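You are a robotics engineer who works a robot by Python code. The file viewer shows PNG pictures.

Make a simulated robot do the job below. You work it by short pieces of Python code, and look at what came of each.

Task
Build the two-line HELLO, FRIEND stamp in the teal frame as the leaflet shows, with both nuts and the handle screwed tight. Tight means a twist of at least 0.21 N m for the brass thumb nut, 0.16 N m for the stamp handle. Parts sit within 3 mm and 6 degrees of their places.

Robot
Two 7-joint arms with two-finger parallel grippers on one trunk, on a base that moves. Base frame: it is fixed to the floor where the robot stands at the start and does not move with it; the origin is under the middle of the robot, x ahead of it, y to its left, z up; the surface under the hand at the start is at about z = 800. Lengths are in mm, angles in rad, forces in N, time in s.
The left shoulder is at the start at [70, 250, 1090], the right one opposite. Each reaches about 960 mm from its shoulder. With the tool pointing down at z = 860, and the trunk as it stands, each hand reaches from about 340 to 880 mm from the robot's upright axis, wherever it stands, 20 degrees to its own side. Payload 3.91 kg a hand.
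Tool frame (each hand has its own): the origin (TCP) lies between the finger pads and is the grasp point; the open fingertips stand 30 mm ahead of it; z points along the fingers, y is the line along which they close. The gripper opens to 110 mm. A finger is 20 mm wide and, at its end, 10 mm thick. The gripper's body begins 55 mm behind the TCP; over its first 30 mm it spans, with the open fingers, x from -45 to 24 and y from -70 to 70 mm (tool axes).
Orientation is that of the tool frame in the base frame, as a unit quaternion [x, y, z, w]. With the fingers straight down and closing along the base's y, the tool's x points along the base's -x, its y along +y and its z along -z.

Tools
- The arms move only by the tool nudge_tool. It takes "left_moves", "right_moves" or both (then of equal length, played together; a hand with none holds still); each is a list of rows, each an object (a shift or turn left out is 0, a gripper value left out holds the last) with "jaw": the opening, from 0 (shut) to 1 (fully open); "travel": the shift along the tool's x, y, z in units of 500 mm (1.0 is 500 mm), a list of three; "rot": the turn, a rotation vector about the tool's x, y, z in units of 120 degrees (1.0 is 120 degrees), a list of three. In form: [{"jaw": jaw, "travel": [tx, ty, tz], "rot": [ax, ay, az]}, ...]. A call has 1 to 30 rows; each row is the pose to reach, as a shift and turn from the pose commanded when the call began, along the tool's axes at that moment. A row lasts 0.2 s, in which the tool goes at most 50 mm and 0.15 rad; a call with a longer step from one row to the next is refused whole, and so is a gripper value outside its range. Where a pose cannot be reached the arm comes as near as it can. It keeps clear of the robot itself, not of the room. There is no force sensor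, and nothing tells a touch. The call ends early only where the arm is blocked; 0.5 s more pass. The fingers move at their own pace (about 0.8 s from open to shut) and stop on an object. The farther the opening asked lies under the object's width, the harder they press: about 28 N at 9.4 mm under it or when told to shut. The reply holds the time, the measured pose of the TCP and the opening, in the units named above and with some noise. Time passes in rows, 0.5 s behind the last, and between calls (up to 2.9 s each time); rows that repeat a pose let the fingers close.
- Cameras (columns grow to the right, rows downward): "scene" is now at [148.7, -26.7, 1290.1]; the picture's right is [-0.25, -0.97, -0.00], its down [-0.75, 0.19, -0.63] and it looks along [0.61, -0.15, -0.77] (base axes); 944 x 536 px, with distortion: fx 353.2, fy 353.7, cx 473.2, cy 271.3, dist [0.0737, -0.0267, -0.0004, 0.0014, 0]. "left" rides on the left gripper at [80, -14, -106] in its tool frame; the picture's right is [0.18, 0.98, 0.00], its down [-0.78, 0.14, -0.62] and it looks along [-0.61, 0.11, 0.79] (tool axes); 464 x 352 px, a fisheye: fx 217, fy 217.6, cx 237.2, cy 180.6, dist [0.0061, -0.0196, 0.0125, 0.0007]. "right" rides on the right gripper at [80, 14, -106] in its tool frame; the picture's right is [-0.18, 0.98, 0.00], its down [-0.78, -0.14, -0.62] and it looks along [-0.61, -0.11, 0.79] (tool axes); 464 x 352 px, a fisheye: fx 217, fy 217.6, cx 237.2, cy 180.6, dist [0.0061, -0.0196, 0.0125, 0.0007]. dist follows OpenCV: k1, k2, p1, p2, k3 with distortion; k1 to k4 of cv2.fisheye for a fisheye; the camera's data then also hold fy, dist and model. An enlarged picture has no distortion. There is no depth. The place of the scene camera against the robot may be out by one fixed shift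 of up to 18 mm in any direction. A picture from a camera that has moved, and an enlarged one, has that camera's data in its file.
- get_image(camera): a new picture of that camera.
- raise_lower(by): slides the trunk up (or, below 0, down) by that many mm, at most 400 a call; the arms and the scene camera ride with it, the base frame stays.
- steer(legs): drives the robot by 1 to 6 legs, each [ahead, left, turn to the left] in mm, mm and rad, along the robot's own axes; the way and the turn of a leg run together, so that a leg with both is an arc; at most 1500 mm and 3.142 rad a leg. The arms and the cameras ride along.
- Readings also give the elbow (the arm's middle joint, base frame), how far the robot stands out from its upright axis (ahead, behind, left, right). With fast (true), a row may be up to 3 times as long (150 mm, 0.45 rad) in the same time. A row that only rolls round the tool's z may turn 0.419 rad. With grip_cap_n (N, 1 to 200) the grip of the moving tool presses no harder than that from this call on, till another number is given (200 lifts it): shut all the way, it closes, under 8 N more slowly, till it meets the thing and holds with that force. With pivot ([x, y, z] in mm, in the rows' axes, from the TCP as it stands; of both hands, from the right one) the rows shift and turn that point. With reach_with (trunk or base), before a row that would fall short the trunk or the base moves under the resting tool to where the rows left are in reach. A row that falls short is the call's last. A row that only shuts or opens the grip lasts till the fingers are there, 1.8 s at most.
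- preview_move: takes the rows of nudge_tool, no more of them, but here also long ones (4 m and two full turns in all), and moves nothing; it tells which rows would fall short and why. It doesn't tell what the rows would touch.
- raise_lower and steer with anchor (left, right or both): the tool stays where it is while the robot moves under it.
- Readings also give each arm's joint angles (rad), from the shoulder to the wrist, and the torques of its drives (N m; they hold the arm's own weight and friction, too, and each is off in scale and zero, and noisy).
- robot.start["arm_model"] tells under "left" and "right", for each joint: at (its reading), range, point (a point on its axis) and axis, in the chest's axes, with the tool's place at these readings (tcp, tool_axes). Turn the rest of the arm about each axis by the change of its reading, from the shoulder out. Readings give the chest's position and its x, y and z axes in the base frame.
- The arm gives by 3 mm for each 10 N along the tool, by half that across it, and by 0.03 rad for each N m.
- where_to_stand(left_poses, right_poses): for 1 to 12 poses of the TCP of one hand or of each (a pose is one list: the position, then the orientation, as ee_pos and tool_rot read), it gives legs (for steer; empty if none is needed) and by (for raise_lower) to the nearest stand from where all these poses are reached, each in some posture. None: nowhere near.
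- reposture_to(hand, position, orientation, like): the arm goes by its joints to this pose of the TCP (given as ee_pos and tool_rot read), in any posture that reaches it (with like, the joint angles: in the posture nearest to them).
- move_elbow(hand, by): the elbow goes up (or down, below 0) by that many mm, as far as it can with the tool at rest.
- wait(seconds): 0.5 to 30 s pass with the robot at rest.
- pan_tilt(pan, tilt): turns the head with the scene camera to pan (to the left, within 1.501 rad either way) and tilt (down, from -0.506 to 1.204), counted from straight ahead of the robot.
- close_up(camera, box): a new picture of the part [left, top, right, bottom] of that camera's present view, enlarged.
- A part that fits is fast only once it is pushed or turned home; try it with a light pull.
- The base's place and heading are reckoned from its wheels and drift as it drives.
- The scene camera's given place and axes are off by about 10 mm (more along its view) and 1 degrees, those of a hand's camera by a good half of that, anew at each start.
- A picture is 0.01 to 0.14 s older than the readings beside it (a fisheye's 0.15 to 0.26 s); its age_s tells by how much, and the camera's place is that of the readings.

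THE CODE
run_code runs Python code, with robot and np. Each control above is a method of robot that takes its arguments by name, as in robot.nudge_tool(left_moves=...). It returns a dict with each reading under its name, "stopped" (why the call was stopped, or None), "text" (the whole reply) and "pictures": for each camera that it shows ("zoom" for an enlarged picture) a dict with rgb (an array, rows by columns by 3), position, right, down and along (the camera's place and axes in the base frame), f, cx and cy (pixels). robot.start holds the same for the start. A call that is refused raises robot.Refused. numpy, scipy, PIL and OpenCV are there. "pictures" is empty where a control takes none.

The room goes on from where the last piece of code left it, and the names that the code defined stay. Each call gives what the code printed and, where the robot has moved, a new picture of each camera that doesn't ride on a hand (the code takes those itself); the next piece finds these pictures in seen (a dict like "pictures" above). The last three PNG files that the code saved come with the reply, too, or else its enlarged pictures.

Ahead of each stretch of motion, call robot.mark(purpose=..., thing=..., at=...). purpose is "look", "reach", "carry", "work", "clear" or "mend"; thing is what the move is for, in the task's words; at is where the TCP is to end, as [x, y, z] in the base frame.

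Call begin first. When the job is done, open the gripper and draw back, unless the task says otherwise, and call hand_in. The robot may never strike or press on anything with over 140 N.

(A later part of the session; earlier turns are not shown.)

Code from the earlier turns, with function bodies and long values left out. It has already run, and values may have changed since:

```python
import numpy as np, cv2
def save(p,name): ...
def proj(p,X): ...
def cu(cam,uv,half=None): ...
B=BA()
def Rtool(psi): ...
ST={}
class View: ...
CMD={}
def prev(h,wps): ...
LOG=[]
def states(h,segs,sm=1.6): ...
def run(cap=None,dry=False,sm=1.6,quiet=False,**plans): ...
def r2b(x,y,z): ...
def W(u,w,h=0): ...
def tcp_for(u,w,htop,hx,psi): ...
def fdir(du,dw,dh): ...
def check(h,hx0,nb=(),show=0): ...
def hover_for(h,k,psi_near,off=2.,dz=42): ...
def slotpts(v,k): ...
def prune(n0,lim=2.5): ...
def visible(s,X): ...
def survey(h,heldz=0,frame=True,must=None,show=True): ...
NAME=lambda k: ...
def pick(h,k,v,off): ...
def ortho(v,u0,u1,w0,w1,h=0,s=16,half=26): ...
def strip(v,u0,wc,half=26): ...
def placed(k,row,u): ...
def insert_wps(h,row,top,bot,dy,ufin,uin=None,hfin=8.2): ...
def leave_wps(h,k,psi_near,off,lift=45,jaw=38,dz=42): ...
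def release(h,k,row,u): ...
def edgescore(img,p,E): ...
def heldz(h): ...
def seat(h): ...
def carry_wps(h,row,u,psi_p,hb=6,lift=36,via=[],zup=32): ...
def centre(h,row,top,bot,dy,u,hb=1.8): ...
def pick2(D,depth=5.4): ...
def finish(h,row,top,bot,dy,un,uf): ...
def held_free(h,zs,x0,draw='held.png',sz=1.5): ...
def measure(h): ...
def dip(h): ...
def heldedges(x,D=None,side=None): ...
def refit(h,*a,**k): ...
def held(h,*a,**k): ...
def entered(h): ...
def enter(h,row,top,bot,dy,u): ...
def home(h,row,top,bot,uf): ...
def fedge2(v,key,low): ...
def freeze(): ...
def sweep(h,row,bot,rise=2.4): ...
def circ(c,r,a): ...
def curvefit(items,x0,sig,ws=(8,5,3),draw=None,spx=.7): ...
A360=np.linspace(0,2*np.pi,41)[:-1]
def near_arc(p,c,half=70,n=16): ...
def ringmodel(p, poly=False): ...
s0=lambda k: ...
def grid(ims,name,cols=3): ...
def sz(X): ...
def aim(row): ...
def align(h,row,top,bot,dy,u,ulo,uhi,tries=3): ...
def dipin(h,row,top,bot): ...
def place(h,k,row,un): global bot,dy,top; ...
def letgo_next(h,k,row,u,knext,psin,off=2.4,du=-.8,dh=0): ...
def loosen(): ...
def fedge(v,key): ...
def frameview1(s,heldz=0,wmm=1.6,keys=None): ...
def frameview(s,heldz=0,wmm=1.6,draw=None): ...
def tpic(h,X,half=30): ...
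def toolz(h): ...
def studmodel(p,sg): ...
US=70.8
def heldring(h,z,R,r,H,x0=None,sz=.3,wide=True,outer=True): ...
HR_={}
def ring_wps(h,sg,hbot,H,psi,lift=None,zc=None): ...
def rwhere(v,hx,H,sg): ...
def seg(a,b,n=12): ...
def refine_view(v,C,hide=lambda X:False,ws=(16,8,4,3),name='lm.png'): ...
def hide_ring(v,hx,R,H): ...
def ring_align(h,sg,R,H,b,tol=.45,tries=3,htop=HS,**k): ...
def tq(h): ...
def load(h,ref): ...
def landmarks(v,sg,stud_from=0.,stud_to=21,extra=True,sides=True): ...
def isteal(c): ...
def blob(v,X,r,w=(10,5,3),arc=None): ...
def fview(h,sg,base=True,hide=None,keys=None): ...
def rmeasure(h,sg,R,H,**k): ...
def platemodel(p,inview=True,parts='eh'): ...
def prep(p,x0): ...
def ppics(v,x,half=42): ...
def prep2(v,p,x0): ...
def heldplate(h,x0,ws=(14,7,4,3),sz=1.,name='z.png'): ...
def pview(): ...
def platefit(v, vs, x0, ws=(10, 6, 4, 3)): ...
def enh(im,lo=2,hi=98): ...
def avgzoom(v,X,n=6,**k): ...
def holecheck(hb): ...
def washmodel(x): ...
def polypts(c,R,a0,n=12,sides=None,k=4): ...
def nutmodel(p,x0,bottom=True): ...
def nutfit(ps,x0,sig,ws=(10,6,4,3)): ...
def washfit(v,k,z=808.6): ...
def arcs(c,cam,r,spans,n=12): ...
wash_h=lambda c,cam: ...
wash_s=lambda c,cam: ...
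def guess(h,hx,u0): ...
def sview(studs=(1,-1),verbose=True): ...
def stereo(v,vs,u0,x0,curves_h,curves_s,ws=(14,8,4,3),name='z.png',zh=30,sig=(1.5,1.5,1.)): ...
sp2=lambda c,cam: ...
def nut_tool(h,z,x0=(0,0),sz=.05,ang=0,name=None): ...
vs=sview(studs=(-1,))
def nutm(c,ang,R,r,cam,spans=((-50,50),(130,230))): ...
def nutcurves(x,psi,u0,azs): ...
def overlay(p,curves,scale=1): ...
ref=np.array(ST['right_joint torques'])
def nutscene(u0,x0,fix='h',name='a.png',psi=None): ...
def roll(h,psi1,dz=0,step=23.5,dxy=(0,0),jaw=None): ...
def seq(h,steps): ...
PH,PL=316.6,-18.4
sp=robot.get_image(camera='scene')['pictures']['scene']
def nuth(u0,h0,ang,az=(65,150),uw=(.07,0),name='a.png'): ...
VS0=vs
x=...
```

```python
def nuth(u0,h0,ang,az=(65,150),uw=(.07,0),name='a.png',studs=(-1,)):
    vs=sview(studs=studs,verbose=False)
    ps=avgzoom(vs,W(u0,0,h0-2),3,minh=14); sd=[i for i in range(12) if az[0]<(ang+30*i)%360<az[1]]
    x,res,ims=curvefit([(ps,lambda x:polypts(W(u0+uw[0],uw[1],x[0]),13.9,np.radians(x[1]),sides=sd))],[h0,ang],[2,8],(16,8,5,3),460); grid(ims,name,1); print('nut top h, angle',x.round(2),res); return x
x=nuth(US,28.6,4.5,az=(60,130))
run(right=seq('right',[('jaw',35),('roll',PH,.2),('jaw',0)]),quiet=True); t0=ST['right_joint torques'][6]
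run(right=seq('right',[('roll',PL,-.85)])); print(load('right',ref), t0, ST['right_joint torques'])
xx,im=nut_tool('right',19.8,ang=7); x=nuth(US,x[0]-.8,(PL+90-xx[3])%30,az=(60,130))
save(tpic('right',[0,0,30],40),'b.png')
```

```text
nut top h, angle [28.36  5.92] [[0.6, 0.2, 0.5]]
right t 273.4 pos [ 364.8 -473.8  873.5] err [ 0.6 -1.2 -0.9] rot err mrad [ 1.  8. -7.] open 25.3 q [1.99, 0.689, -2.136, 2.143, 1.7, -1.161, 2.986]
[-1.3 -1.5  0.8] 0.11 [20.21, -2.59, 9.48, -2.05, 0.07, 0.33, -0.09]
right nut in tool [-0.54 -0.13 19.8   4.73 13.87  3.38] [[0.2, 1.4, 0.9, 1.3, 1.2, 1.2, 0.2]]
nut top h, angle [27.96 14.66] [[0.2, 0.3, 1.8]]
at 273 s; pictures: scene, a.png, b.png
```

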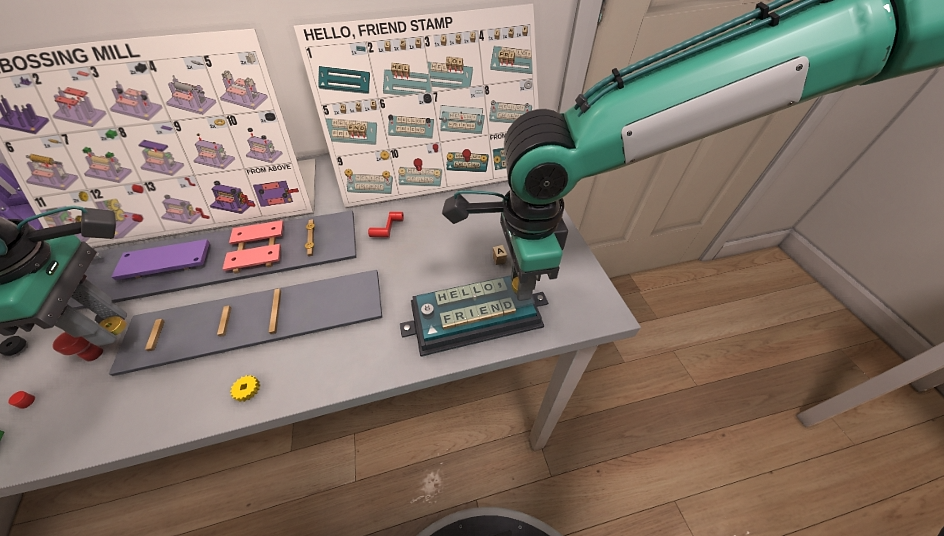

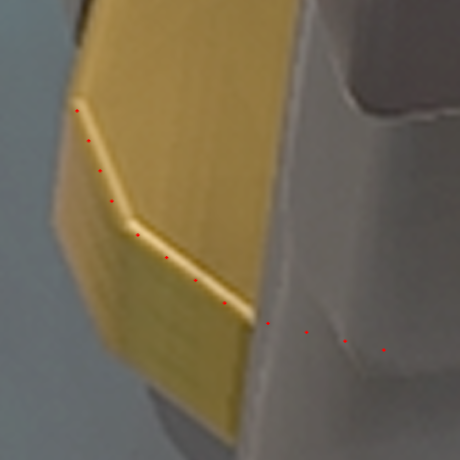

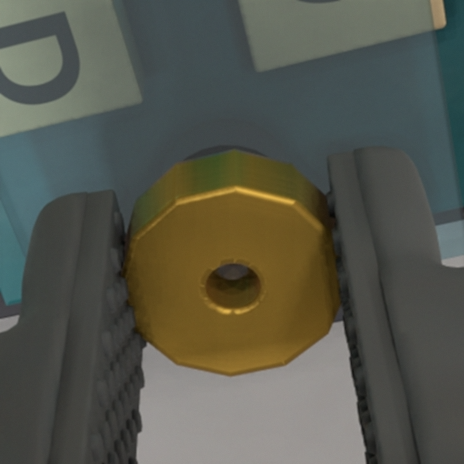

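```python
x=nuth(US,27.6,14.6,az=(60,110))
r=robot.get_image(camera='right'); print([k for k in r], r['text'][:400])
print([ (L['right_joint torques'][6], round(L['right_joint angles'][6],2)) for L in LOG[-25:]])
print([ (L['left_joint torques'][6]) for L in LOG[-25:]])
```

```text
nut top h, angle [27.98 16.33] [[0.2, 0.1]]
['stopped', 'text', 'taken', 'pictures'] taken
[(0.03, -0.25), (-0.01, -0.25), (0.04, -0.24), (0.08, -0.24), (-0.02, -0.21), (0.01, -0.2), (0.08, -0.2), (0.0, -0.04), (0.08, -0.04), (0.08, -0.03), (0.06, -1.54), (0.03, -1.53), (0.08, -1.53), (0.06, -1.55), (0.07, -1.54), (0.03, -1.54), (0.07, 1.6), (0.11, -2.85), (-0.01, 2.99), (0.08, -2.85), (0.07, 2.99), (0.09, -2.85), (0.11, 2.99), (0.11, -2.85), (-0.09, 2.99)]
[0.29, 0.35, 0.27, 0.29, 0.3, 0.24, 0.3, 0.29, 0.33, 0.31, 0.29, 0.3, 0.31, 0.25, 0.31, 0.28, 0.32, 0.29, 0.3, 0.3, 0.3, 0.29, 0.31, 0.3, 0.31]
at 273 s; pictures: a.png
```

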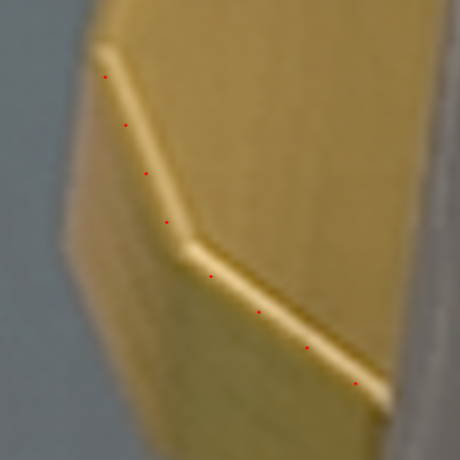

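```python
print(ST["right joints allow a turn about the tool's z of"])
x0,_=nut_tool('right',19.8,ang=-4)
run(right=seq('right',[('roll',PL-3,0)])); print(load('right',ref), ST['right_joint torques'])
x1,_=nut_tool('right',19.8,ang=-4); x=nuth(US,27.9,15,az=(60,110))
```

```text
[0.0, -5.934]
right nut in tool [-0.52 -0.12 19.8  -4.08 13.97  3.38] [[0.3, 0.3, 1.4, 0.2, 0.1, 0.3, 0.2]]
right t 274.1 pos [ 364.  -472.   873.5] err [-0.2  0.6 -0.9] rot err mrad [-3.  1.  8.] open 25.4 q [2.143, 0.59, -2.332, 2.147, 1.785, -0.993, 3.005]
[-3.4 -0.1  3.3] [20.71, -3.4, 8.69, -3.12, -0.04, 0.36, 0.17]
right nut in tool [-0.99 -0.08 19.8  -6.66 14.    3.37] [[0.5, 0.4, 0.5, 0.1, 0.1, 0.3, 0.2]]
nut top h, angle [27.64 16.18] [[0.5, 0.1]]
at 274 s; pictures: scene, a.png
```

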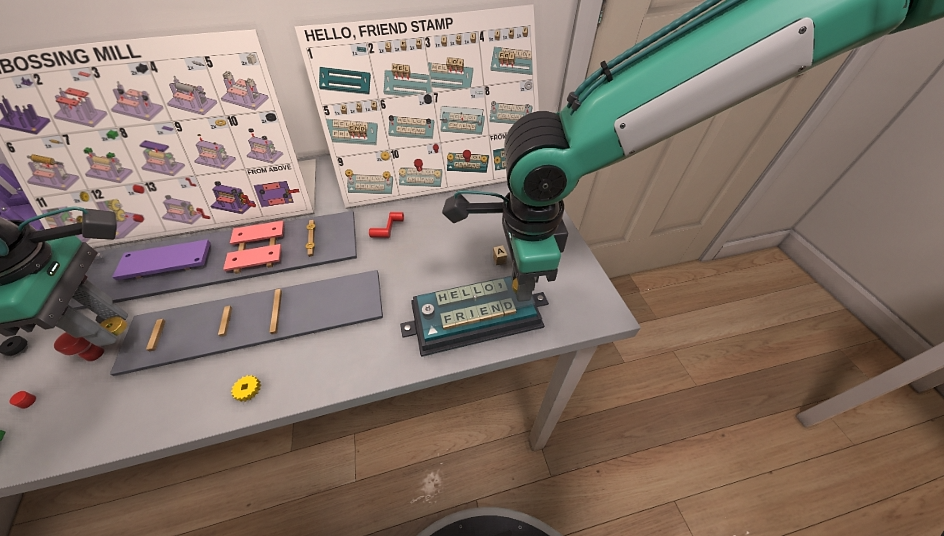

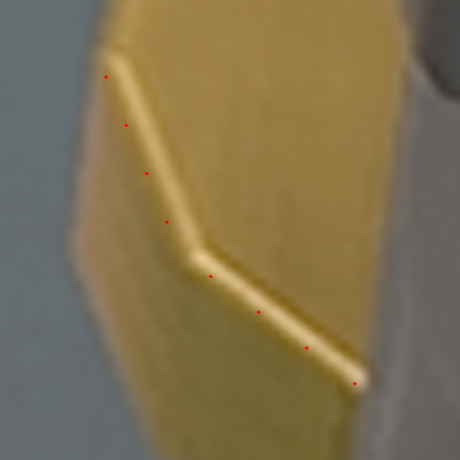

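```python
run(right=seq('right',[('jaw',35),('roll',74.5,0),('jaw',0)])); print(load('right',ref), ST['right_joint torques'])
x0,_=nut_tool('right',19.8,ang=0)
for i in range(3):
    run(right=seq('right',[('roll',CMD['right']['psi']-7,0)])); print('tau7',ST['right_joint torques'][6],load('right',ref))
    x0,_=nut_tool('right',19.8,ang=((x0[3]-7+15)%30)-15)
x=nuth(US,27.9,15,az=(100,190))
```

```text
right t 276.5 pos [ 365.1 -472.9  873.3] err [ 0.9 -0.3 -1.1] rot err mrad [ 2.  2. -0.] open 25.9 q [1.983, 0.693, -2.131, 2.147, 1.691, -1.164, 1.367]
[-2.4 -2.6  1.8] [20.0, -3.68, 9.6, -2.41, 0.22, 0.35, -0.07]
right nut in tool [ 0.08 -0.1  19.8  -1.65 14.01  3.39] [[0.2, 0.3, 1.0, 0.0, 0.1, 0.2, 0.2]]
right t 277.1 pos [ 364.1 -473.   874.3] err [-0.1 -0.4 -0.1] rot err mrad [-2.  2. 14.] open 25.3 q [1.984, 0.691, -2.131, 2.147, 1.693, -1.168, 1.475]
tau7 0.31 [-3.5 -2.3  1.7]
right nut in tool [-0.57 -0.08 19.8  -5.92 14.01  3.39] [[0.3, 0.2, 0.9, 0.1, 0.1, 0.1, 0.1]]
right t 277.6 pos [ 364.  -473.3  874.3] err [-0.2 -0.7 -0.1] rot err mrad [-1.  2. 14.] open 26.1 q [1.984, 0.693, -2.131, 2.147, 1.693, -1.166, 1.595]
tau7 0.39 [-1.9 -2.7  1.6]
right nut in tool [ -0.29  -0.14  19.8  -11.11  14.02   3.39] [[0.2, 0.1, 0.6, 0.2, 0.2, 0.1, 0.2]]
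right t 278.1 pos [ 364.  -473.1  874.3] err [-0.2 -0.5 -0.1] rot err mrad [-6.  6. 15.] open 26.6 q [1.995, 0.681, -2.147, 2.145, 1.698, -1.157, 1.717]
tau7 0.4 [-2.8 -4.9  1.6]
right nut in tool [-0.38 -0.12 19.8  10.99 14.    3.38] [[0.4, 0.6, 0.5, 0.4, 0.4, 0.2, 0.3]]
nut top h, angle [26.69 14.5 ] [[1.1, 0.0, 0.9]]
at 278 s; pictures: scene, a.png
```

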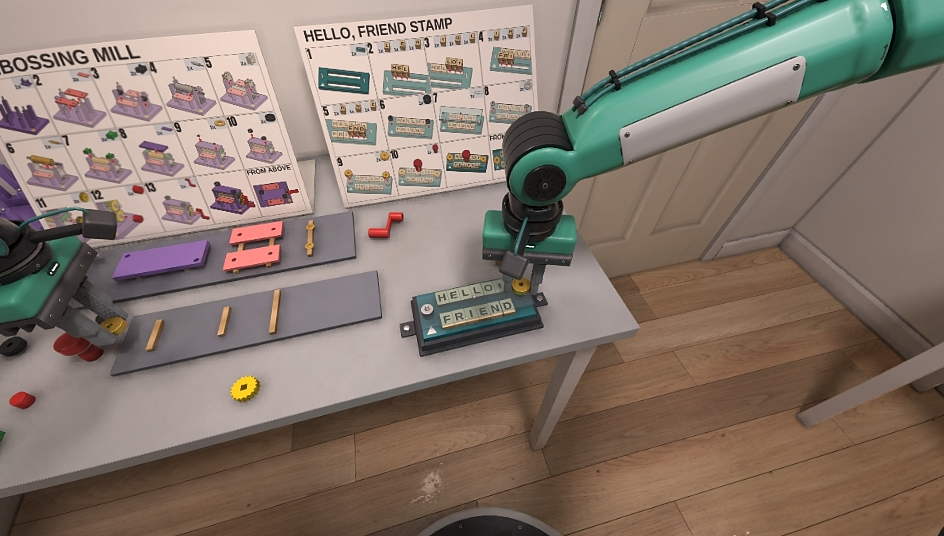

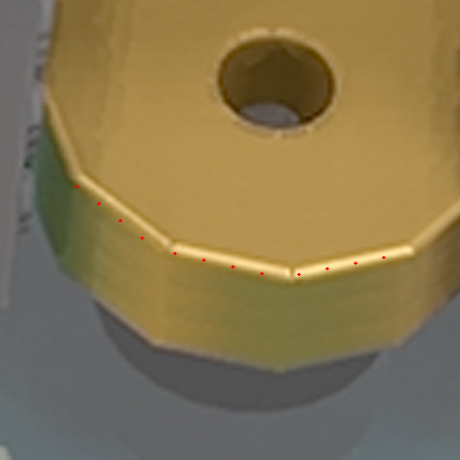

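```python
HR_['left']=np.array([1.2,-.05,20.6,0,0])
c=CMD['right']['p'].copy(); pk=r2b(570,-380,925); cl=CMD['left']['p'].copy(); t=tcp_for(-US,0,38.5,HR_['left'],257); print(pk,t)
R_=[('jaw',38),[(c+[0,0,30],None,None,20),([*(c[:2]+.25*(pk[:2]-c[:2])),922],None,None,45),(pk,100,None,45)]]
L_=[('hold',1),[([*(cl[:2]+.15*(t[:2]-cl[:2])),905],175,None,35),([t[0],t[1],t[2]+18],255,None,45),(t,257,None,8)],('hold',2)]
print(prev('left',[(t,257)])['text'],prev('right',[(pk,100)])['text'])
robot.mark(purpose='carry',thing='second brass thumb nut',at=list(map(float,t)))
run(right=R_,left=L_); HAND='left'
print(ST["left joints allow a turn about the tool's z of"],ST['left_joint torques'])
save(tpic('left',[0,0,30],40),'a.png')
sp=robot.get_image(camera='scene')['pictures']['scene']; save(cu('scene',proj(sp,W(-US,0,28)),22),'s.png'); save(cu('scene',proj(sp,W(US,0,22)),22),'b.png')
```

```text
[ 410.3  -708.37  925.  ] [ 397.519 -335.061  885.782]
every row is in reach
every row is in reach
every row is in reach every row is in reach
right t 283.1 pos [ 412.6 -708.9  924.8] err [ 2.3 -0.5 -0.2] rot err mrad [ 4.  2. -2.] open 37.7 q [2.03, 1.051, -2.114, 1.787, 1.765, -1.389, 0.241]
left t 283.1 pos [ 398.1 -335.5  886.4] err [ 0.6 -0.4  0.6] rot err mrad [ 2.  2. -2.] open 25.3 q [1.482, 0.298, -1.518, 1.911, -1.642, 1.625, 1.623]
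[4.538, -1.396] [16.82, -1.07, 7.3, -1.14, 0.0, 0.23, 0.36]
at 283 s; pictures: scene, a.png, s.png, b.png
```

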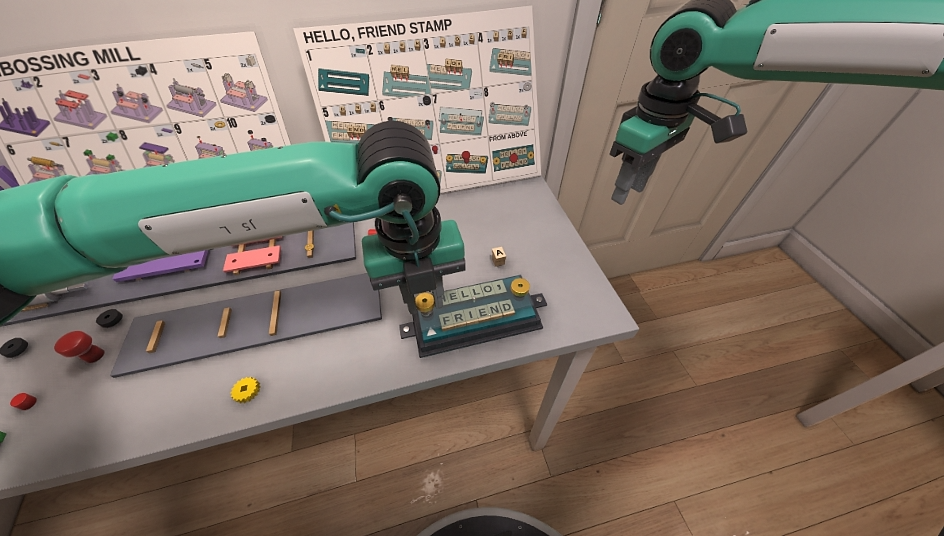

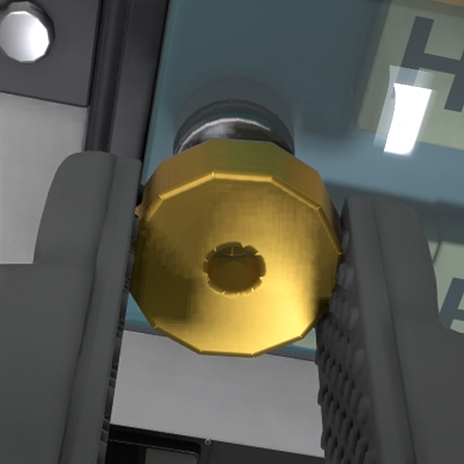

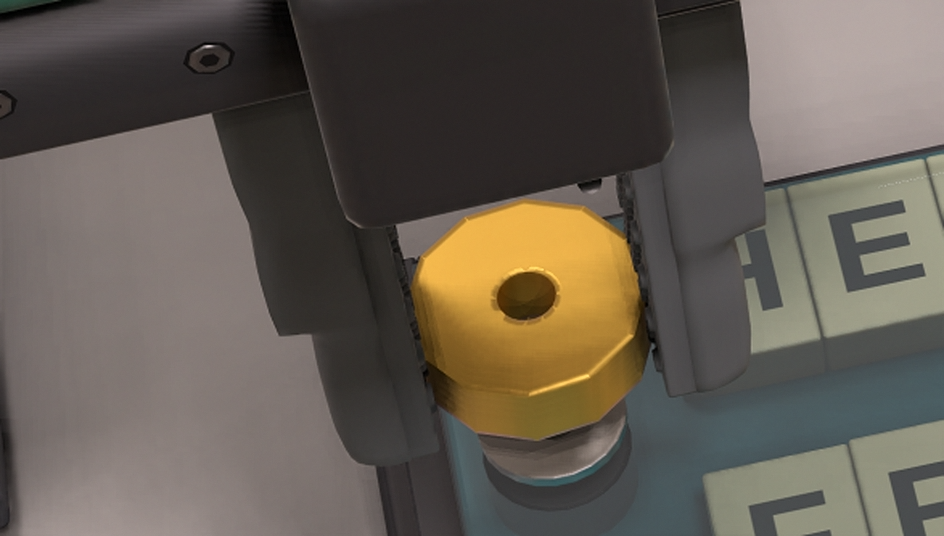

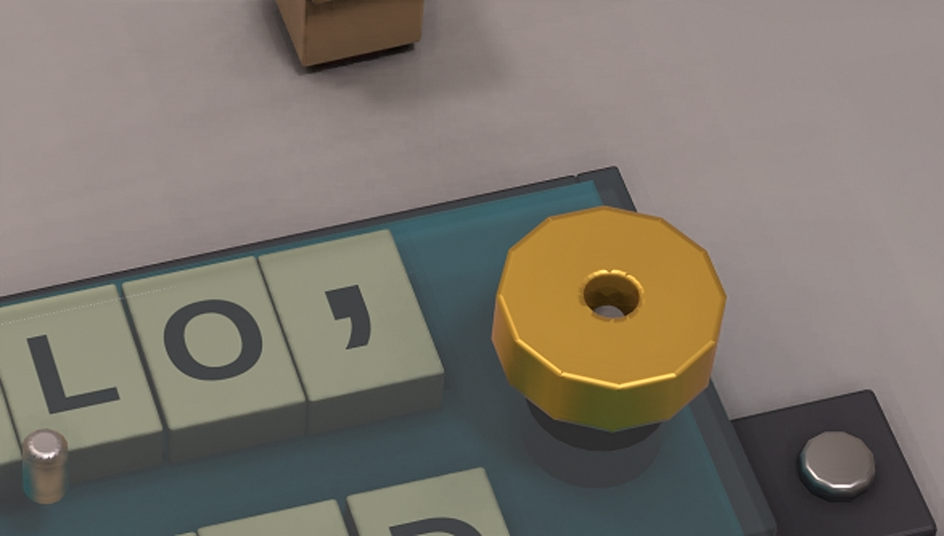

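```python
vs=sview(studs=()); v=fview('left',-1,base=False,keys=[(2,'t'),(2,'b'),(2,'l')])
xx,_=nut_tool('left',20.6,x0=(1.2,0),ang=-5); ang0=(257+90-xx[3])%360
g=guess('left',HR_['left'],-US); print('guess',g); rwhere(v,HR_['left'],12,-1)
ps=avgzoom(vs,W(-US,0,30),3,minh=14); ph=avgzoom(v,W(-US,0,30),3,minh=36)
ps2=avgzoom(vs,W(-US,0,12),3,minh=14); IM=[]
for nm,p_,h_,r_,sp_ in(('scene washer',ps2,14.7,8.9,50),('scene spacer',ps2,8.3,9,60),('hand washer',ph,14.7,8.9,35),('hand spacer',ph,8.3,9,60)):
    x,res,ims=curvefit([(p_,lambda x:arcs(W(-US+x[0],x[1],h_),p_['position'],r_,[(-sp_,sp_)],16))],[0,0],[1,1],(12,6,4),460); print(nm,x.round(2),res); IM+=ims
x2,res,ims=curvefit([(ph,lambda x:nutcurves(x,257,-US,ang0)),(ps,lambda x:nutcurves(x,257,-US,ang0))],[g[0],g[1],g[2],ang0,13.9,3.4],[2,2,2,6,.3,.3],(18,10,5,3),460); print(x2.round(2),res); IM+=ims
t_,R_=v.tool(); print('in tool',R_.T@(W(-US+x2[0],x2[1],x2[2])-t_)); grid(IM,'a.png',3)
```

```text
scene [ 0.   0.  -0.   0.2  0.   0.2] 2r:0.1(8)
view [ 0.6 -0.2 -0.5  0.4 -0.6  0.8] 2b:0.1(3) sd z 0.6
left nut in tool [ 1.54 -0.08 20.6  -5.63 13.86  3.5 ] [[0.4, 1.7, 0.2, 0.2, 0.1, 0.3, 0.7]]
guess [ 0.454  0.355 39.561]
ring bottom from stud axis (u,w,h) [ 0.63  0.74 27.53]
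scene washer [-0.47  0.57] [[0.5]]
scene spacer [-0.05  0.52] [[0.1]]
hand washer [-0.16  0.79] [[0.8]]
hand spacer [0.18 0.86] [[0.1]]
[  0.32   0.98  39.15 353.96  13.65   3.6 ] [[1.0, 0.7, 1.9, 1.8, 0.5, 2.2, 0.6], [0.2, 0.4, 0.8, 0.2, 0.2, 0.7, 0.9]]
in tool [ 1.434 -0.398 20.982]
at 283 s; pictures: a.png
```

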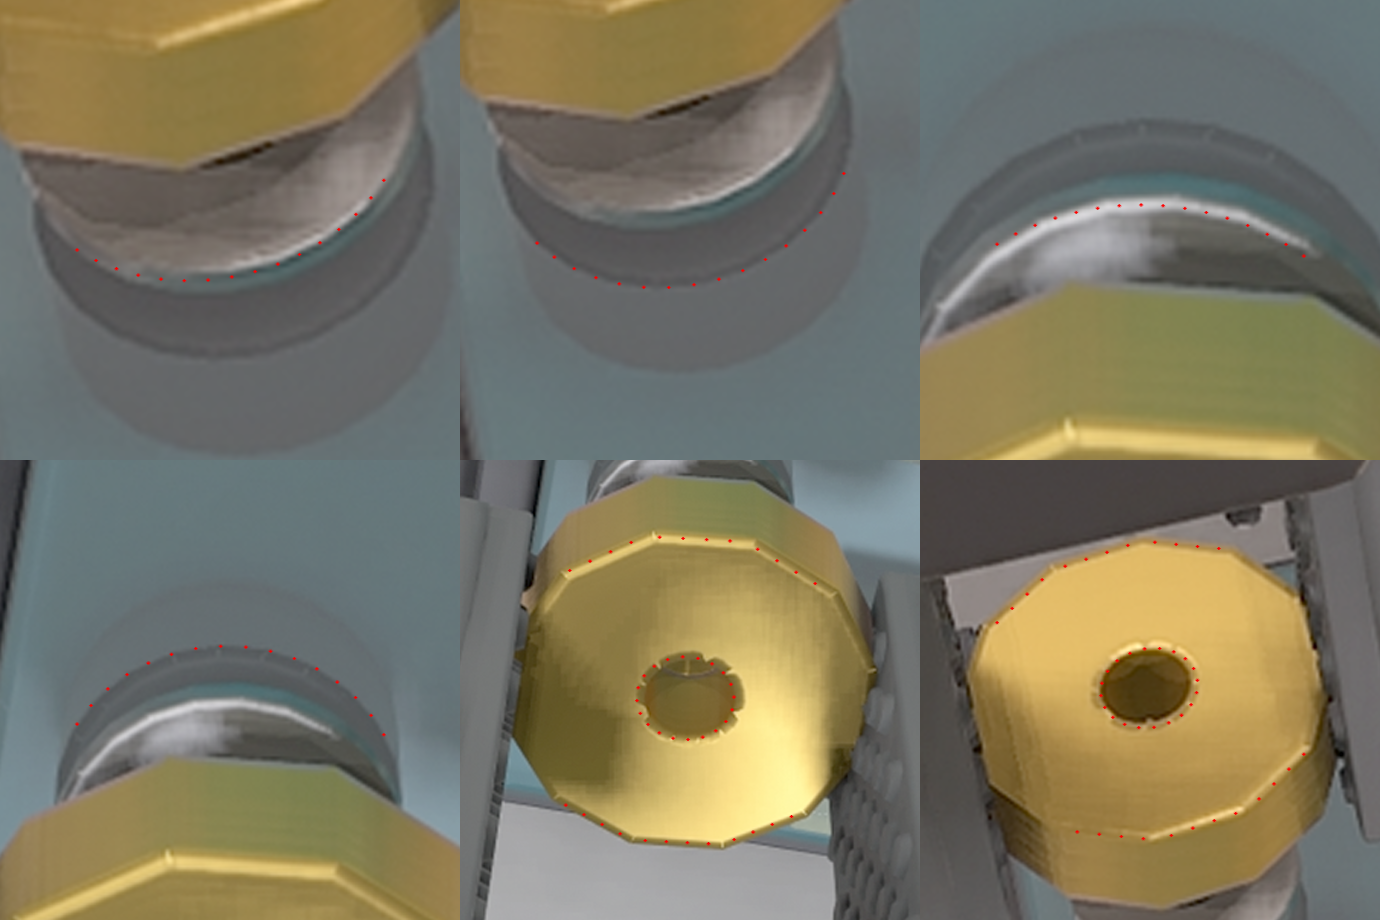

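```python
ref=np.array(ST['left_joint torques']); c=CMD['left']['p'].copy()
robot.mark(purpose='carry',thing='second brass thumb nut',at=list(map(float,c+fdir(-.2,-.3,-8.7))))
run(left=[[(c+fdir(-.2,-.3,-1.5),None,None,3),(c+fdir(-.2,-.3,-6.0),None,None,3)]]); F=load('left',ref); print(F, ST['left_joint torques'])
if F[2]<3:
    run(left=[[(c+fdir(-.2,-.3,-8.7),None,None,2)]]); F=load('left',ref); print(F, ST['left_joint torques'])
vs=sview(studs=())
xn=nutscene(-US,[0,0,ST['left_ee_pos'][2]-20.4-826.85,ang0,13.85,3.35])
```

```text
left t 284.1 pos [ 397.8 -335.4  879.8] err [ 0.5 -0.6  0. ] rot err mrad [ 2.  2. -2.] open 25.3 q [1.473, 0.3, -1.525, 1.911, -1.655, 1.618, 1.623]
[-0.7  0.6  0.7] [16.49, -1.01, 7.21, -1.49, -0.12, 0.21, 0.31]
left t 284.8 pos [ 397.8 -335.4  878.9] err [ 0.5 -0.6  1.8] rot err mrad [-2.  2. -4.] open 25.3 q [1.47, 0.302, -1.527, 1.913, -1.658, 1.613, 1.623]
[-1.1 -1.   2.8] [15.96, -0.91, 6.11, -1.67, -0.16, 0.79, 0.3]
scene [ 0.   0.  -0.   0.1 -0.   0. ] 2r:0.0(8)
scene nut [  0.27   0.48  31.65 353.38  13.83   3.39] [[2.2, 0.8, 0.3, 0.3, 0.2, 0.5, 0.2]]
at 285 s; pictures: scene, a.png
```

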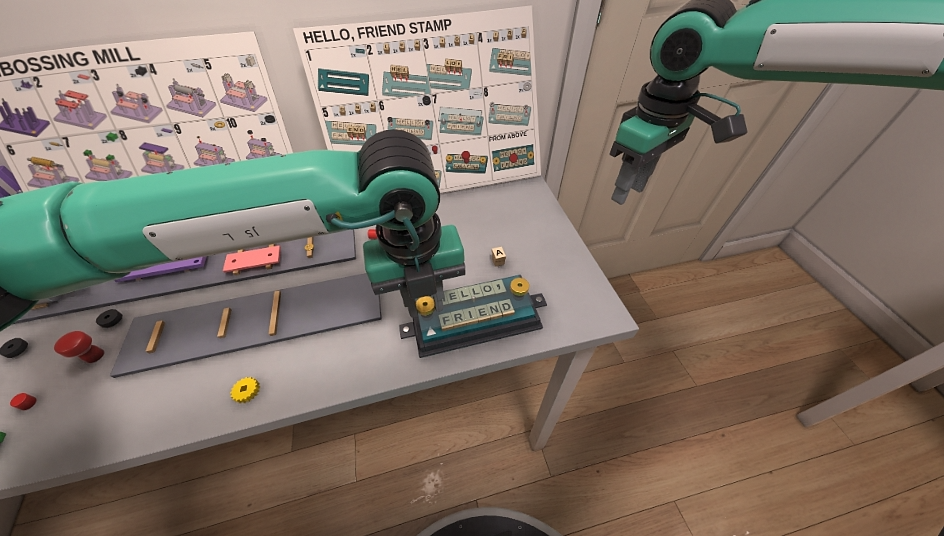

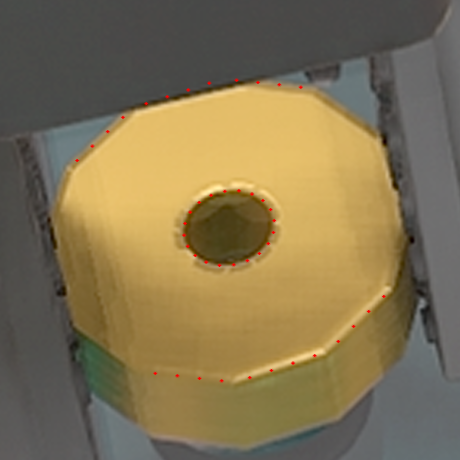

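```python
c=CMD['left']; ecc=np.array([1.4,-.15,0]); AX=c['p']+Rtool(c['psi'])@ecc; n=11; PL,PH=0.,333.
rows=[]
for i in range(1,n+1):
    ps_=257+(PL-257)*i/n; p_=AX-Rtool(ps_)@ecc+[0,0,-.75*i/n]; rows.append([*p_,ps_,0])
robot.mark(purpose='work',thing='second brass thumb nut',at=list(map(float,AX)))
run(left=[('rows',rows)]); print(load('left',ref), ST['left_joint torques'], ST["left joints allow a turn about the tool's z of"])
xx,_=nut_tool('left',20.6,x0=(1.2,0),ang=-5)
sp=robot.get_image(camera='scene')['pictures']['scene']; save(cu('scene',proj(sp,W(-US,0,28)),22),'s.png'); save(tpic('left',[0,0,30],40),'a.png')
```

```text
left t 287.5 pos [ 399.6 -336.9  878.1] err [ 0.8 -0.5  1.8] rot err mrad [-1.  1. -3.] open 25.3 q [1.534, 0.298, -1.597, 1.908, -1.62, 1.545, -2.861]
[ 0.4 -2.1  2.3] [16.09, -1.08, 5.97, -1.01, 0.29, 0.81, 0.26] [0.0, -5.934]
left nut in tool [ 1.53 -0.08 20.6  -5.9  13.78  3.41] [[0.1, 0.0, 0.6, 0.1, 0.1, 0.3, 0.9]]
at 287 s; pictures: scene, s.png, a.png
```

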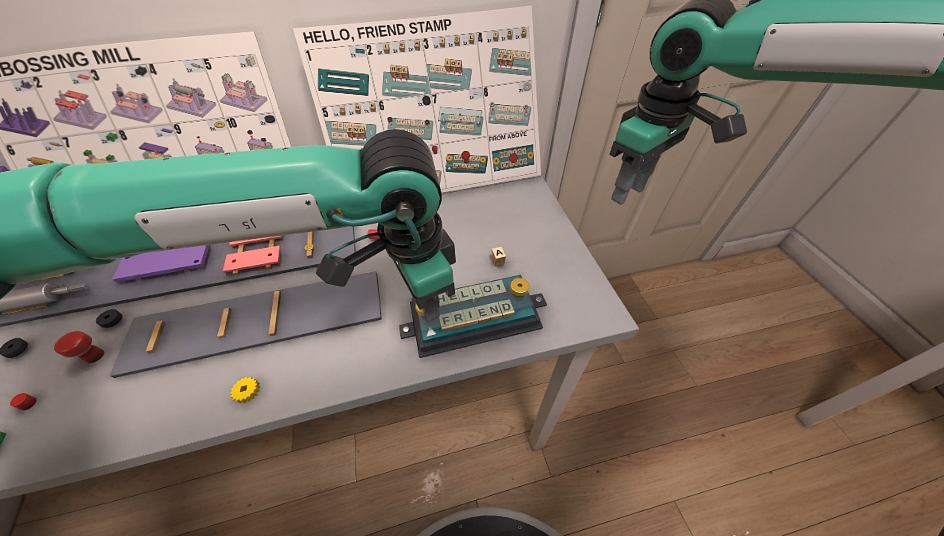

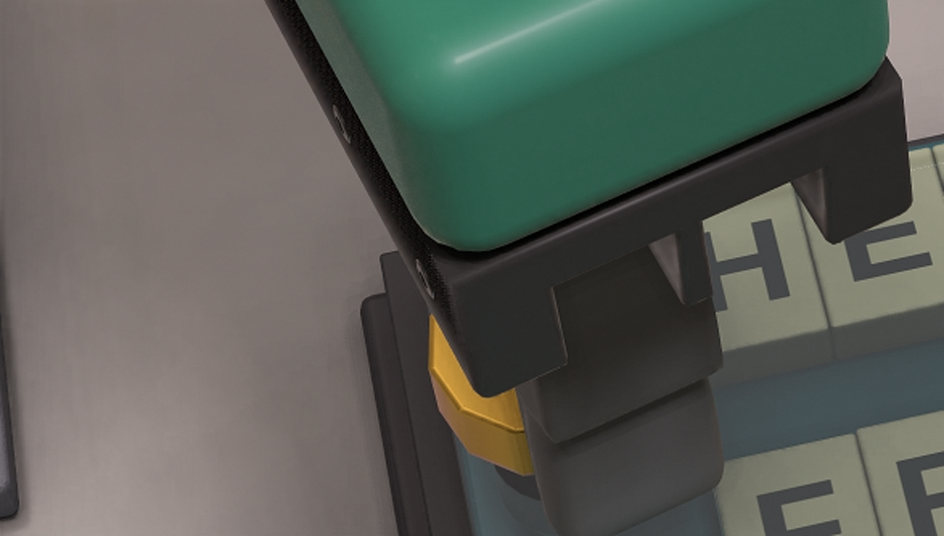

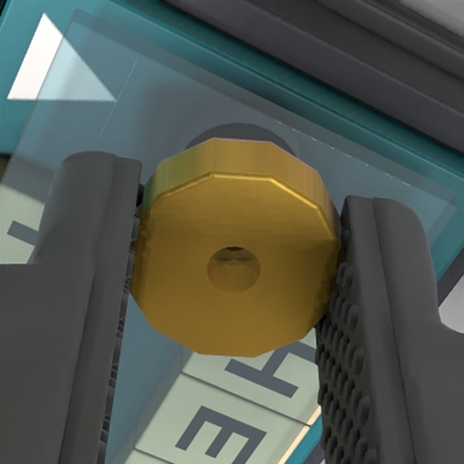

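```python
tot=257
for i in range(3):
    d=(AX[:2]+[0,-.2]-CMD['left']['p'][:2]) if i==0 else (0,0)
    run(left=seq('left',[('jaw',35),('roll',PH,.8 if i==0 else 0,d),('jaw',0)]),quiet=True); t0=ST['left_joint torques'][6]
    a0,_=nut_tool('left',20.2,ang=0)
    run(left=seq('left',[('roll',PL,-.93)])); tot+=333; print(tot,load('left',ref), t0, ST['left_joint torques'])
    a1,_=nut_tool('left',20.2,ang=a0[3])
    if abs(ST['left_joint torques'][6]-.3)>.15 or abs(a1[3]-a0[3])>4: break
sp=robot.get_image(camera='scene')['pictures']['scene']; save(cu('scene',proj(sp,W(-US,0,28)),22),'s.png'); save(tpic('left',[0,0,30],40),'a.png')
```

```text
left nut in tool [-1.32  0.   20.2  -2.67 13.64  3.43] [[0.6, 0.4, 0.3, 0.7, 0.3, 0.0, 1.1]]
left t 295.3 pos [ 398.6 -334.3  876. ] err [-0.1  0.9 -0.2] rot err mrad [0. 3. 1.] open 26.7 q [1.543, 0.302, -1.607, 1.911, -1.613, 1.538, -2.855]
590 [-1.5  1.  -2.2] 0.27 [17.56, -1.18, 8.4, -1.93, -0.15, 0.37, 0.36]
left nut in tool [-1.48 -0.02 20.2  -2.96 14.08  3.41] [[2.3, 2.3, 0.8, 0.2, 0.1, 0.2, 0.1]]
left nut in tool [-0.32 -0.08 20.2  -0.03 13.77  3.49] [[0.8, 0.1, 0.4, 0.4, 0.0, 0.4, 0.7]]
left t 303.2 pos [ 399.4 -336.2  877. ] err [ 0.7 -1.   1.7] rot err mrad [ 1. -1.  1.] open 25.2 q [1.536, 0.3, -1.6, 1.909, -1.62, 1.545, -2.857]
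923 [-1.1 -0.5  0.5] 0.3 [17.04, -1.05, 7.0, -1.64, -0.09, 0.63, 0.26]
left nut in tool [ 0.22 -0.16 20.2   6.43 13.74  3.36] [[0.1, 0.4, 0.6, 0.2, 0.1, 0.4, 0.9]]
at 303 s; pictures: scene, s.png, a.png
```

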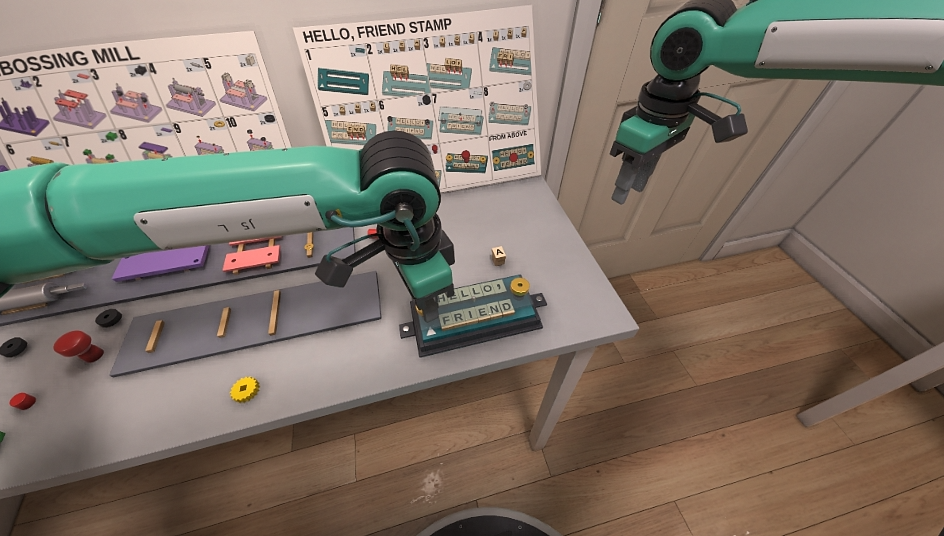

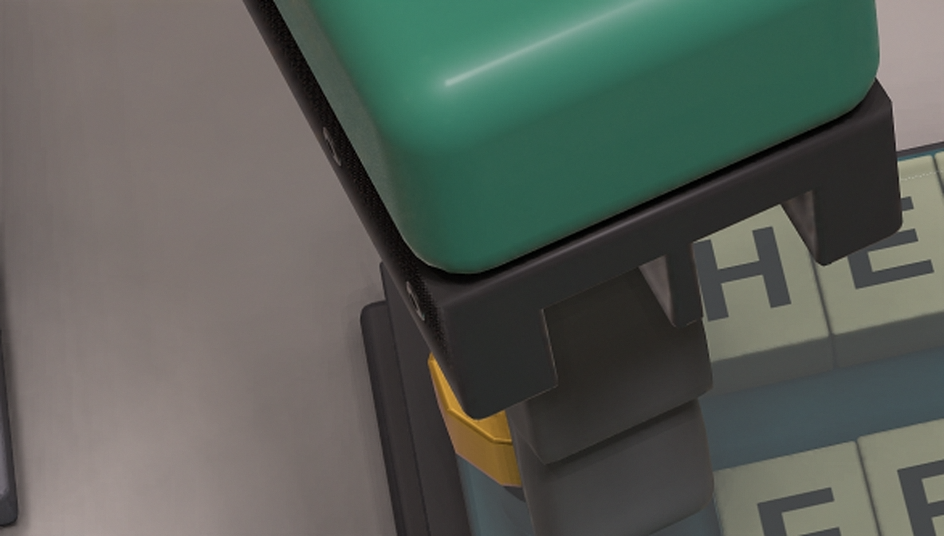

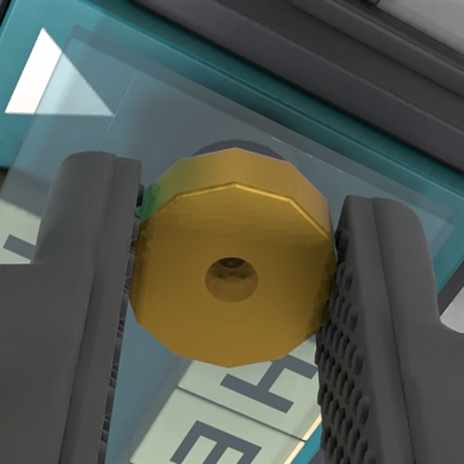

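```python
x=nuth(-US,29.3,(PL+90-6.4)%30,az=(100,150),uw=(0,.3),studs=())
run(left=seq('left',[('jaw',35),('roll',PH,0),('jaw',0)]),quiet=True); t0=ST['left_joint torques'][6]
a0,_=nut_tool('left',20.2,ang=3)
run(left=seq('left',[('roll',PL,-.93)])); tot+=333; print(tot,load('left',ref), t0, ST['left_joint torques'])
a1,_=nut_tool('left',20.2,ang=a0[3]); x=nuth(-US,x[0]-.9,(PL+90-a1[3])%30,az=(100,150),uw=(0,.3),studs=())
save(tpic('left',[0,0,30],40),'b.png')
```

```text
nut top h, angle [29.81 24.38] [[0.1, 1.5]]
left nut in tool [-0.53 -0.05 20.2   9.64 13.54  3.44] [[0.6, 0.1, 0.1, 0.9, 0.4, 0.2, 1.3]]
left t 310.6 pos [ 400.2 -334.8  875.1] err [1.5 0.4 0.8] rot err mrad [4. 4. 3.] open 26.4 q [1.559, 0.3, -1.613, 1.906, -1.597, 1.532, -2.859]
1256 [-2.   0.4  0.2] 0.23 [16.91, -0.9, 7.36, -2.05, -0.32, 0.54, 0.32]
left nut in tool [-0.76 -0.13 20.2   9.56 13.82  3.38] [[0.1, 0.6, 0.5, 0.4, 0.1, 0.2, 0.8]]
nut top h, angle [29.26 22.26] [[0.5, 0.9]]
at 311 s; pictures: scene, a.png, b.png
```

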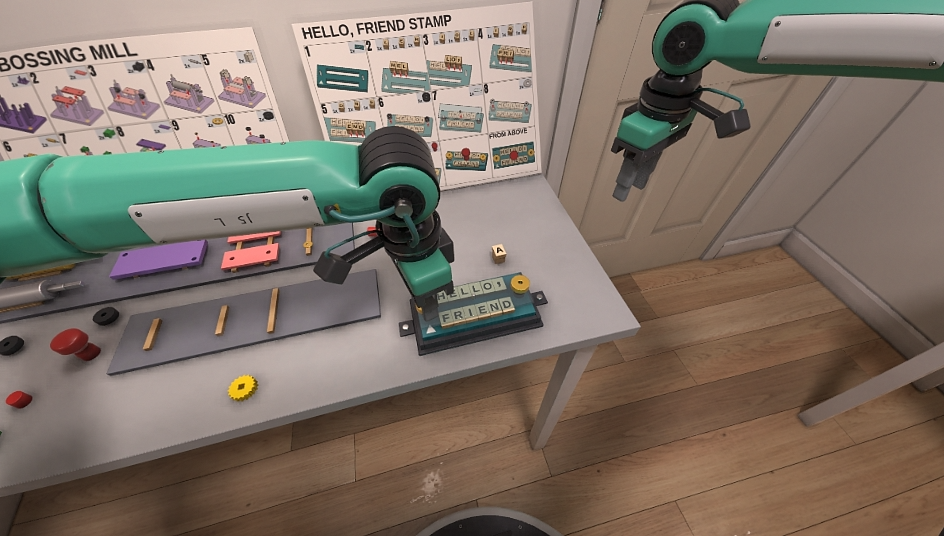

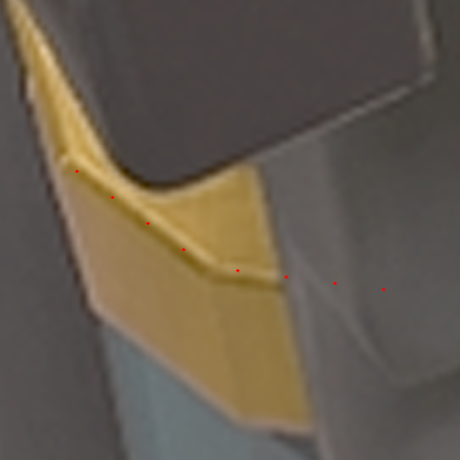

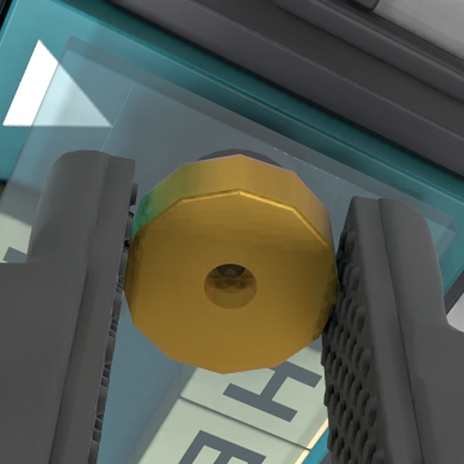

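```python
def nutang(h,z,prev):
    best=None
    for a in(prev,prev-10,prev+10):
        p=tpic(h,[0,0,z+3],24)
        m=lambda x:polypts([x[0],x[1],z],x[3],np.radians(x[2]),sides=[0,1,11,5,6,7])+[circ([x[0],x[1],z],x[4],A360[::2])]
        x,res,ims=curvefit([(p,m)],[0,0,a,13.8,3.45],[2,2,4,.3,.2],(16,8,4,3),460); e=np.mean(res[0])
        if best is None or e<best[0]: best=(e,x)
    a=(best[1][2]-prev+15)%30-15+prev; return a,best[0]
run(left=seq('left',[('jaw',35),('roll',PH,0),('jaw',0)]),quiet=True); a,e=nutang('left',20.2,10); print(a,e,ST['left_joint torques'][6])
for st in(143,47,47,47,47):
    run(left=seq('left',[('roll',CMD['left']['psi']-st,-st/360)]),quiet=True); tot+=st; a1,e=nutang('left',20.2,a); tq=ST['left_joint torques'][6]
    print(tot,'psi',CMD['left']['psi'],'tau',tq,'angle',round(a1,1),round(e,2),'open',ST['left_opening'],load('left',ref)); slip=abs(a1-a); a=a1
    if abs(tq-.3)>.12 or slip>4: break
save(tpic('left',[0,0,30],40),'b.png')
```

```text
12.286994079172693 0.39999999999999997 0.24
1399 psi 190.0 tau 0.28 angle 13.8 0.13 open 26.3 [-1.1 -0.4  3.2]
1446 psi 143.0 tau 0.09 angle 13.6 0.34 open 26.3 [-2.1 -2.2  2.1]
at 317 s; pictures: scene, b.png
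```

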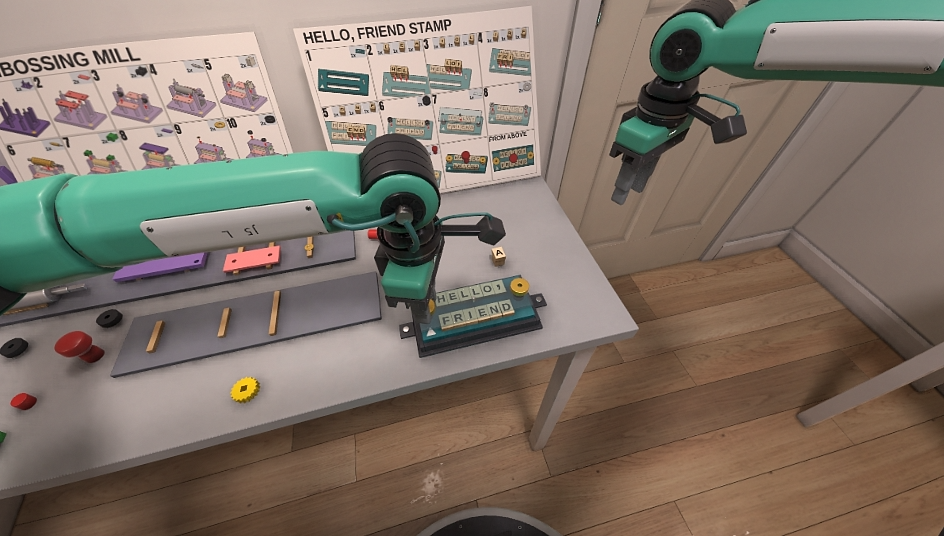

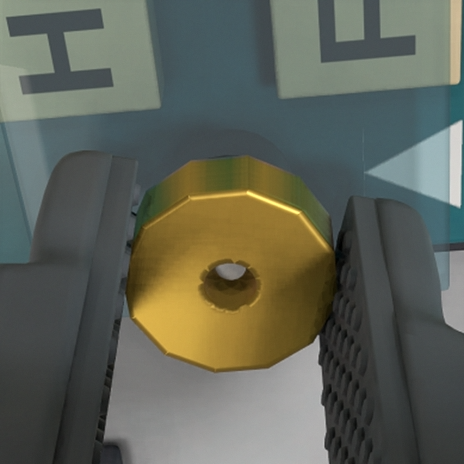

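```python
for i in range(4):
    r=run(left=seq('left',[('roll',CMD['left']['psi']-8,0)])); tot+=8; a1,e=nutang('left',20.2,a-4); tq=ST['left_joint torques'][6]
    print(tot,'psi',CMD['left']['psi'],'twist',round(.3-tq,2),'angle',round(a1,1),round(e,2),'open',ST['left_opening']); slip=abs(a1-a); a=a1
    if .3-tq>.33 and i>0: break
save(tpic('left',[0,0,30],40),'b.png')
```

```text
left t 317.9 pos [ 399.5 -335.9  875.6] err [ 0.8 -0.7  1.8] rot err mrad [ 3. -1.  5.] open 26.3 q [1.506, 0.298, -1.576, 1.906, -1.641, 1.569, -0.497]
1454 psi 135.0 twist 0.26 angle 13.6 0.31 open 26.3
left t 318.5 pos [ 401.  -333.9  875.1] err [2.3 1.3 1.3] rot err mrad [ 4.  1. 10.] open 26.8 q [1.508, 0.3, -1.578, 1.906, -1.637, 1.567, -0.635]
1462 psi 127.0 twist 0.19 angle 6.9 0.39 open 26.8
left t 319.1 pos [ 400.  -335.9  874.4] err [ 1.3 -0.7  0.6] rot err mrad [2. 1. 3.] open 27.1 q [1.511, 0.298, -1.581, 1.906, -1.637, 1.566, -0.778]
1470 psi 119.0 twist 0.12 angle 3.4 0.3 open 27.1
left t 319.6 pos [ 400.4 -335.8  874.4] err [ 1.7 -0.6  0.6] rot err mrad [ 4.  1. -0.] open 26.3 q [1.513, 0.298, -1.583, 1.906, -1.635, 1.564, -0.922]
1478 psi 111.0 twist 0.01 angle -7.4 0.24 open 26.3
at 320 s; pictures: scene, b.png
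```

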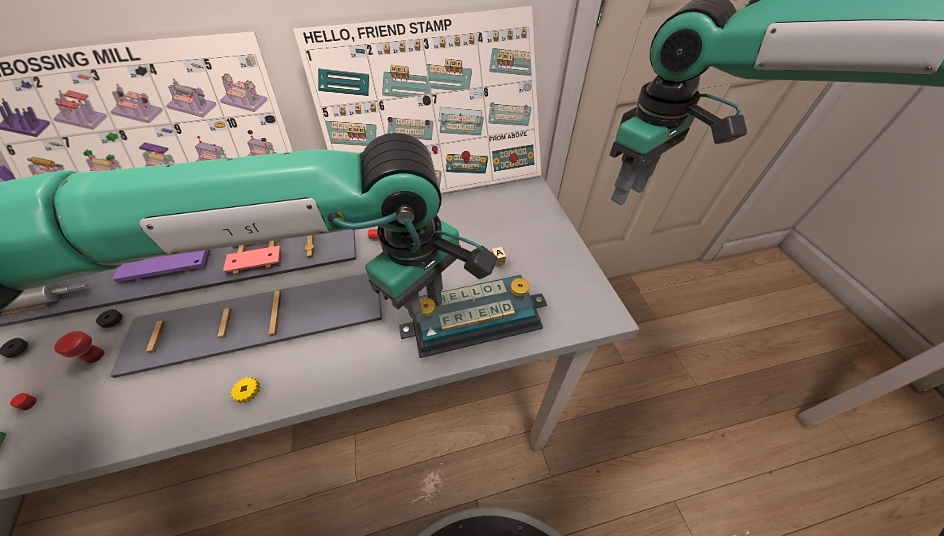

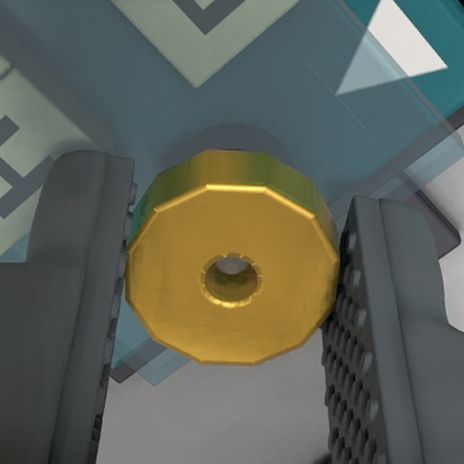

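```python
for i in range(4):
    r=run(left=seq('left',[('roll',CMD['left']['psi']-6,0)])); tot+=6; a1,e=nutang('left',20.2,a-4); tq=ST['left_joint torques'][6]
    print(tot,'psi',CMD['left']['psi'],'twist',round(.3-tq,2),'angle',round(a1,1),round(e,2),'open',ST['left_opening']); slip=abs(a1-a); a=a1
    if .3-tq>.31: break
save(tpic('left',[0,0,30],40),'b.png')
```

```text
left t 320.2 pos [ 399.6 -336.1  874.4] err [ 0.9 -0.9  0.6] rot err mrad [ 6.  1. -1.] open 25.7 q [1.515, 0.295, -1.585, 1.904, -1.634, 1.566, -1.026]
1484 psi 105.0 twist 0.02 angle -13.2 0.19 open 25.7
left t 320.7 pos [ 400.1 -335.9  874.3] err [ 1.4 -0.7  0.5] rot err mrad [2. 0. 5.] open 25.1 q [1.515, 0.298, -1.585, 1.904, -1.632, 1.56, -1.129]
1490 psi 99.0 twist 0.16 angle -18.5 0.27 open 25.1
left t 321.2 pos [ 400.4 -335.8  874.2] err [ 1.7 -0.6  0.4] rot err mrad [ 2.  2. 16.] open 25.1 q [1.515, 0.3, -1.587, 1.904, -1.632, 1.559, -1.225]
1496 psi 93.0 twist 0.36 angle -22.9 0.41 open 25.1
at 321 s; pictures: scene, b.png
```

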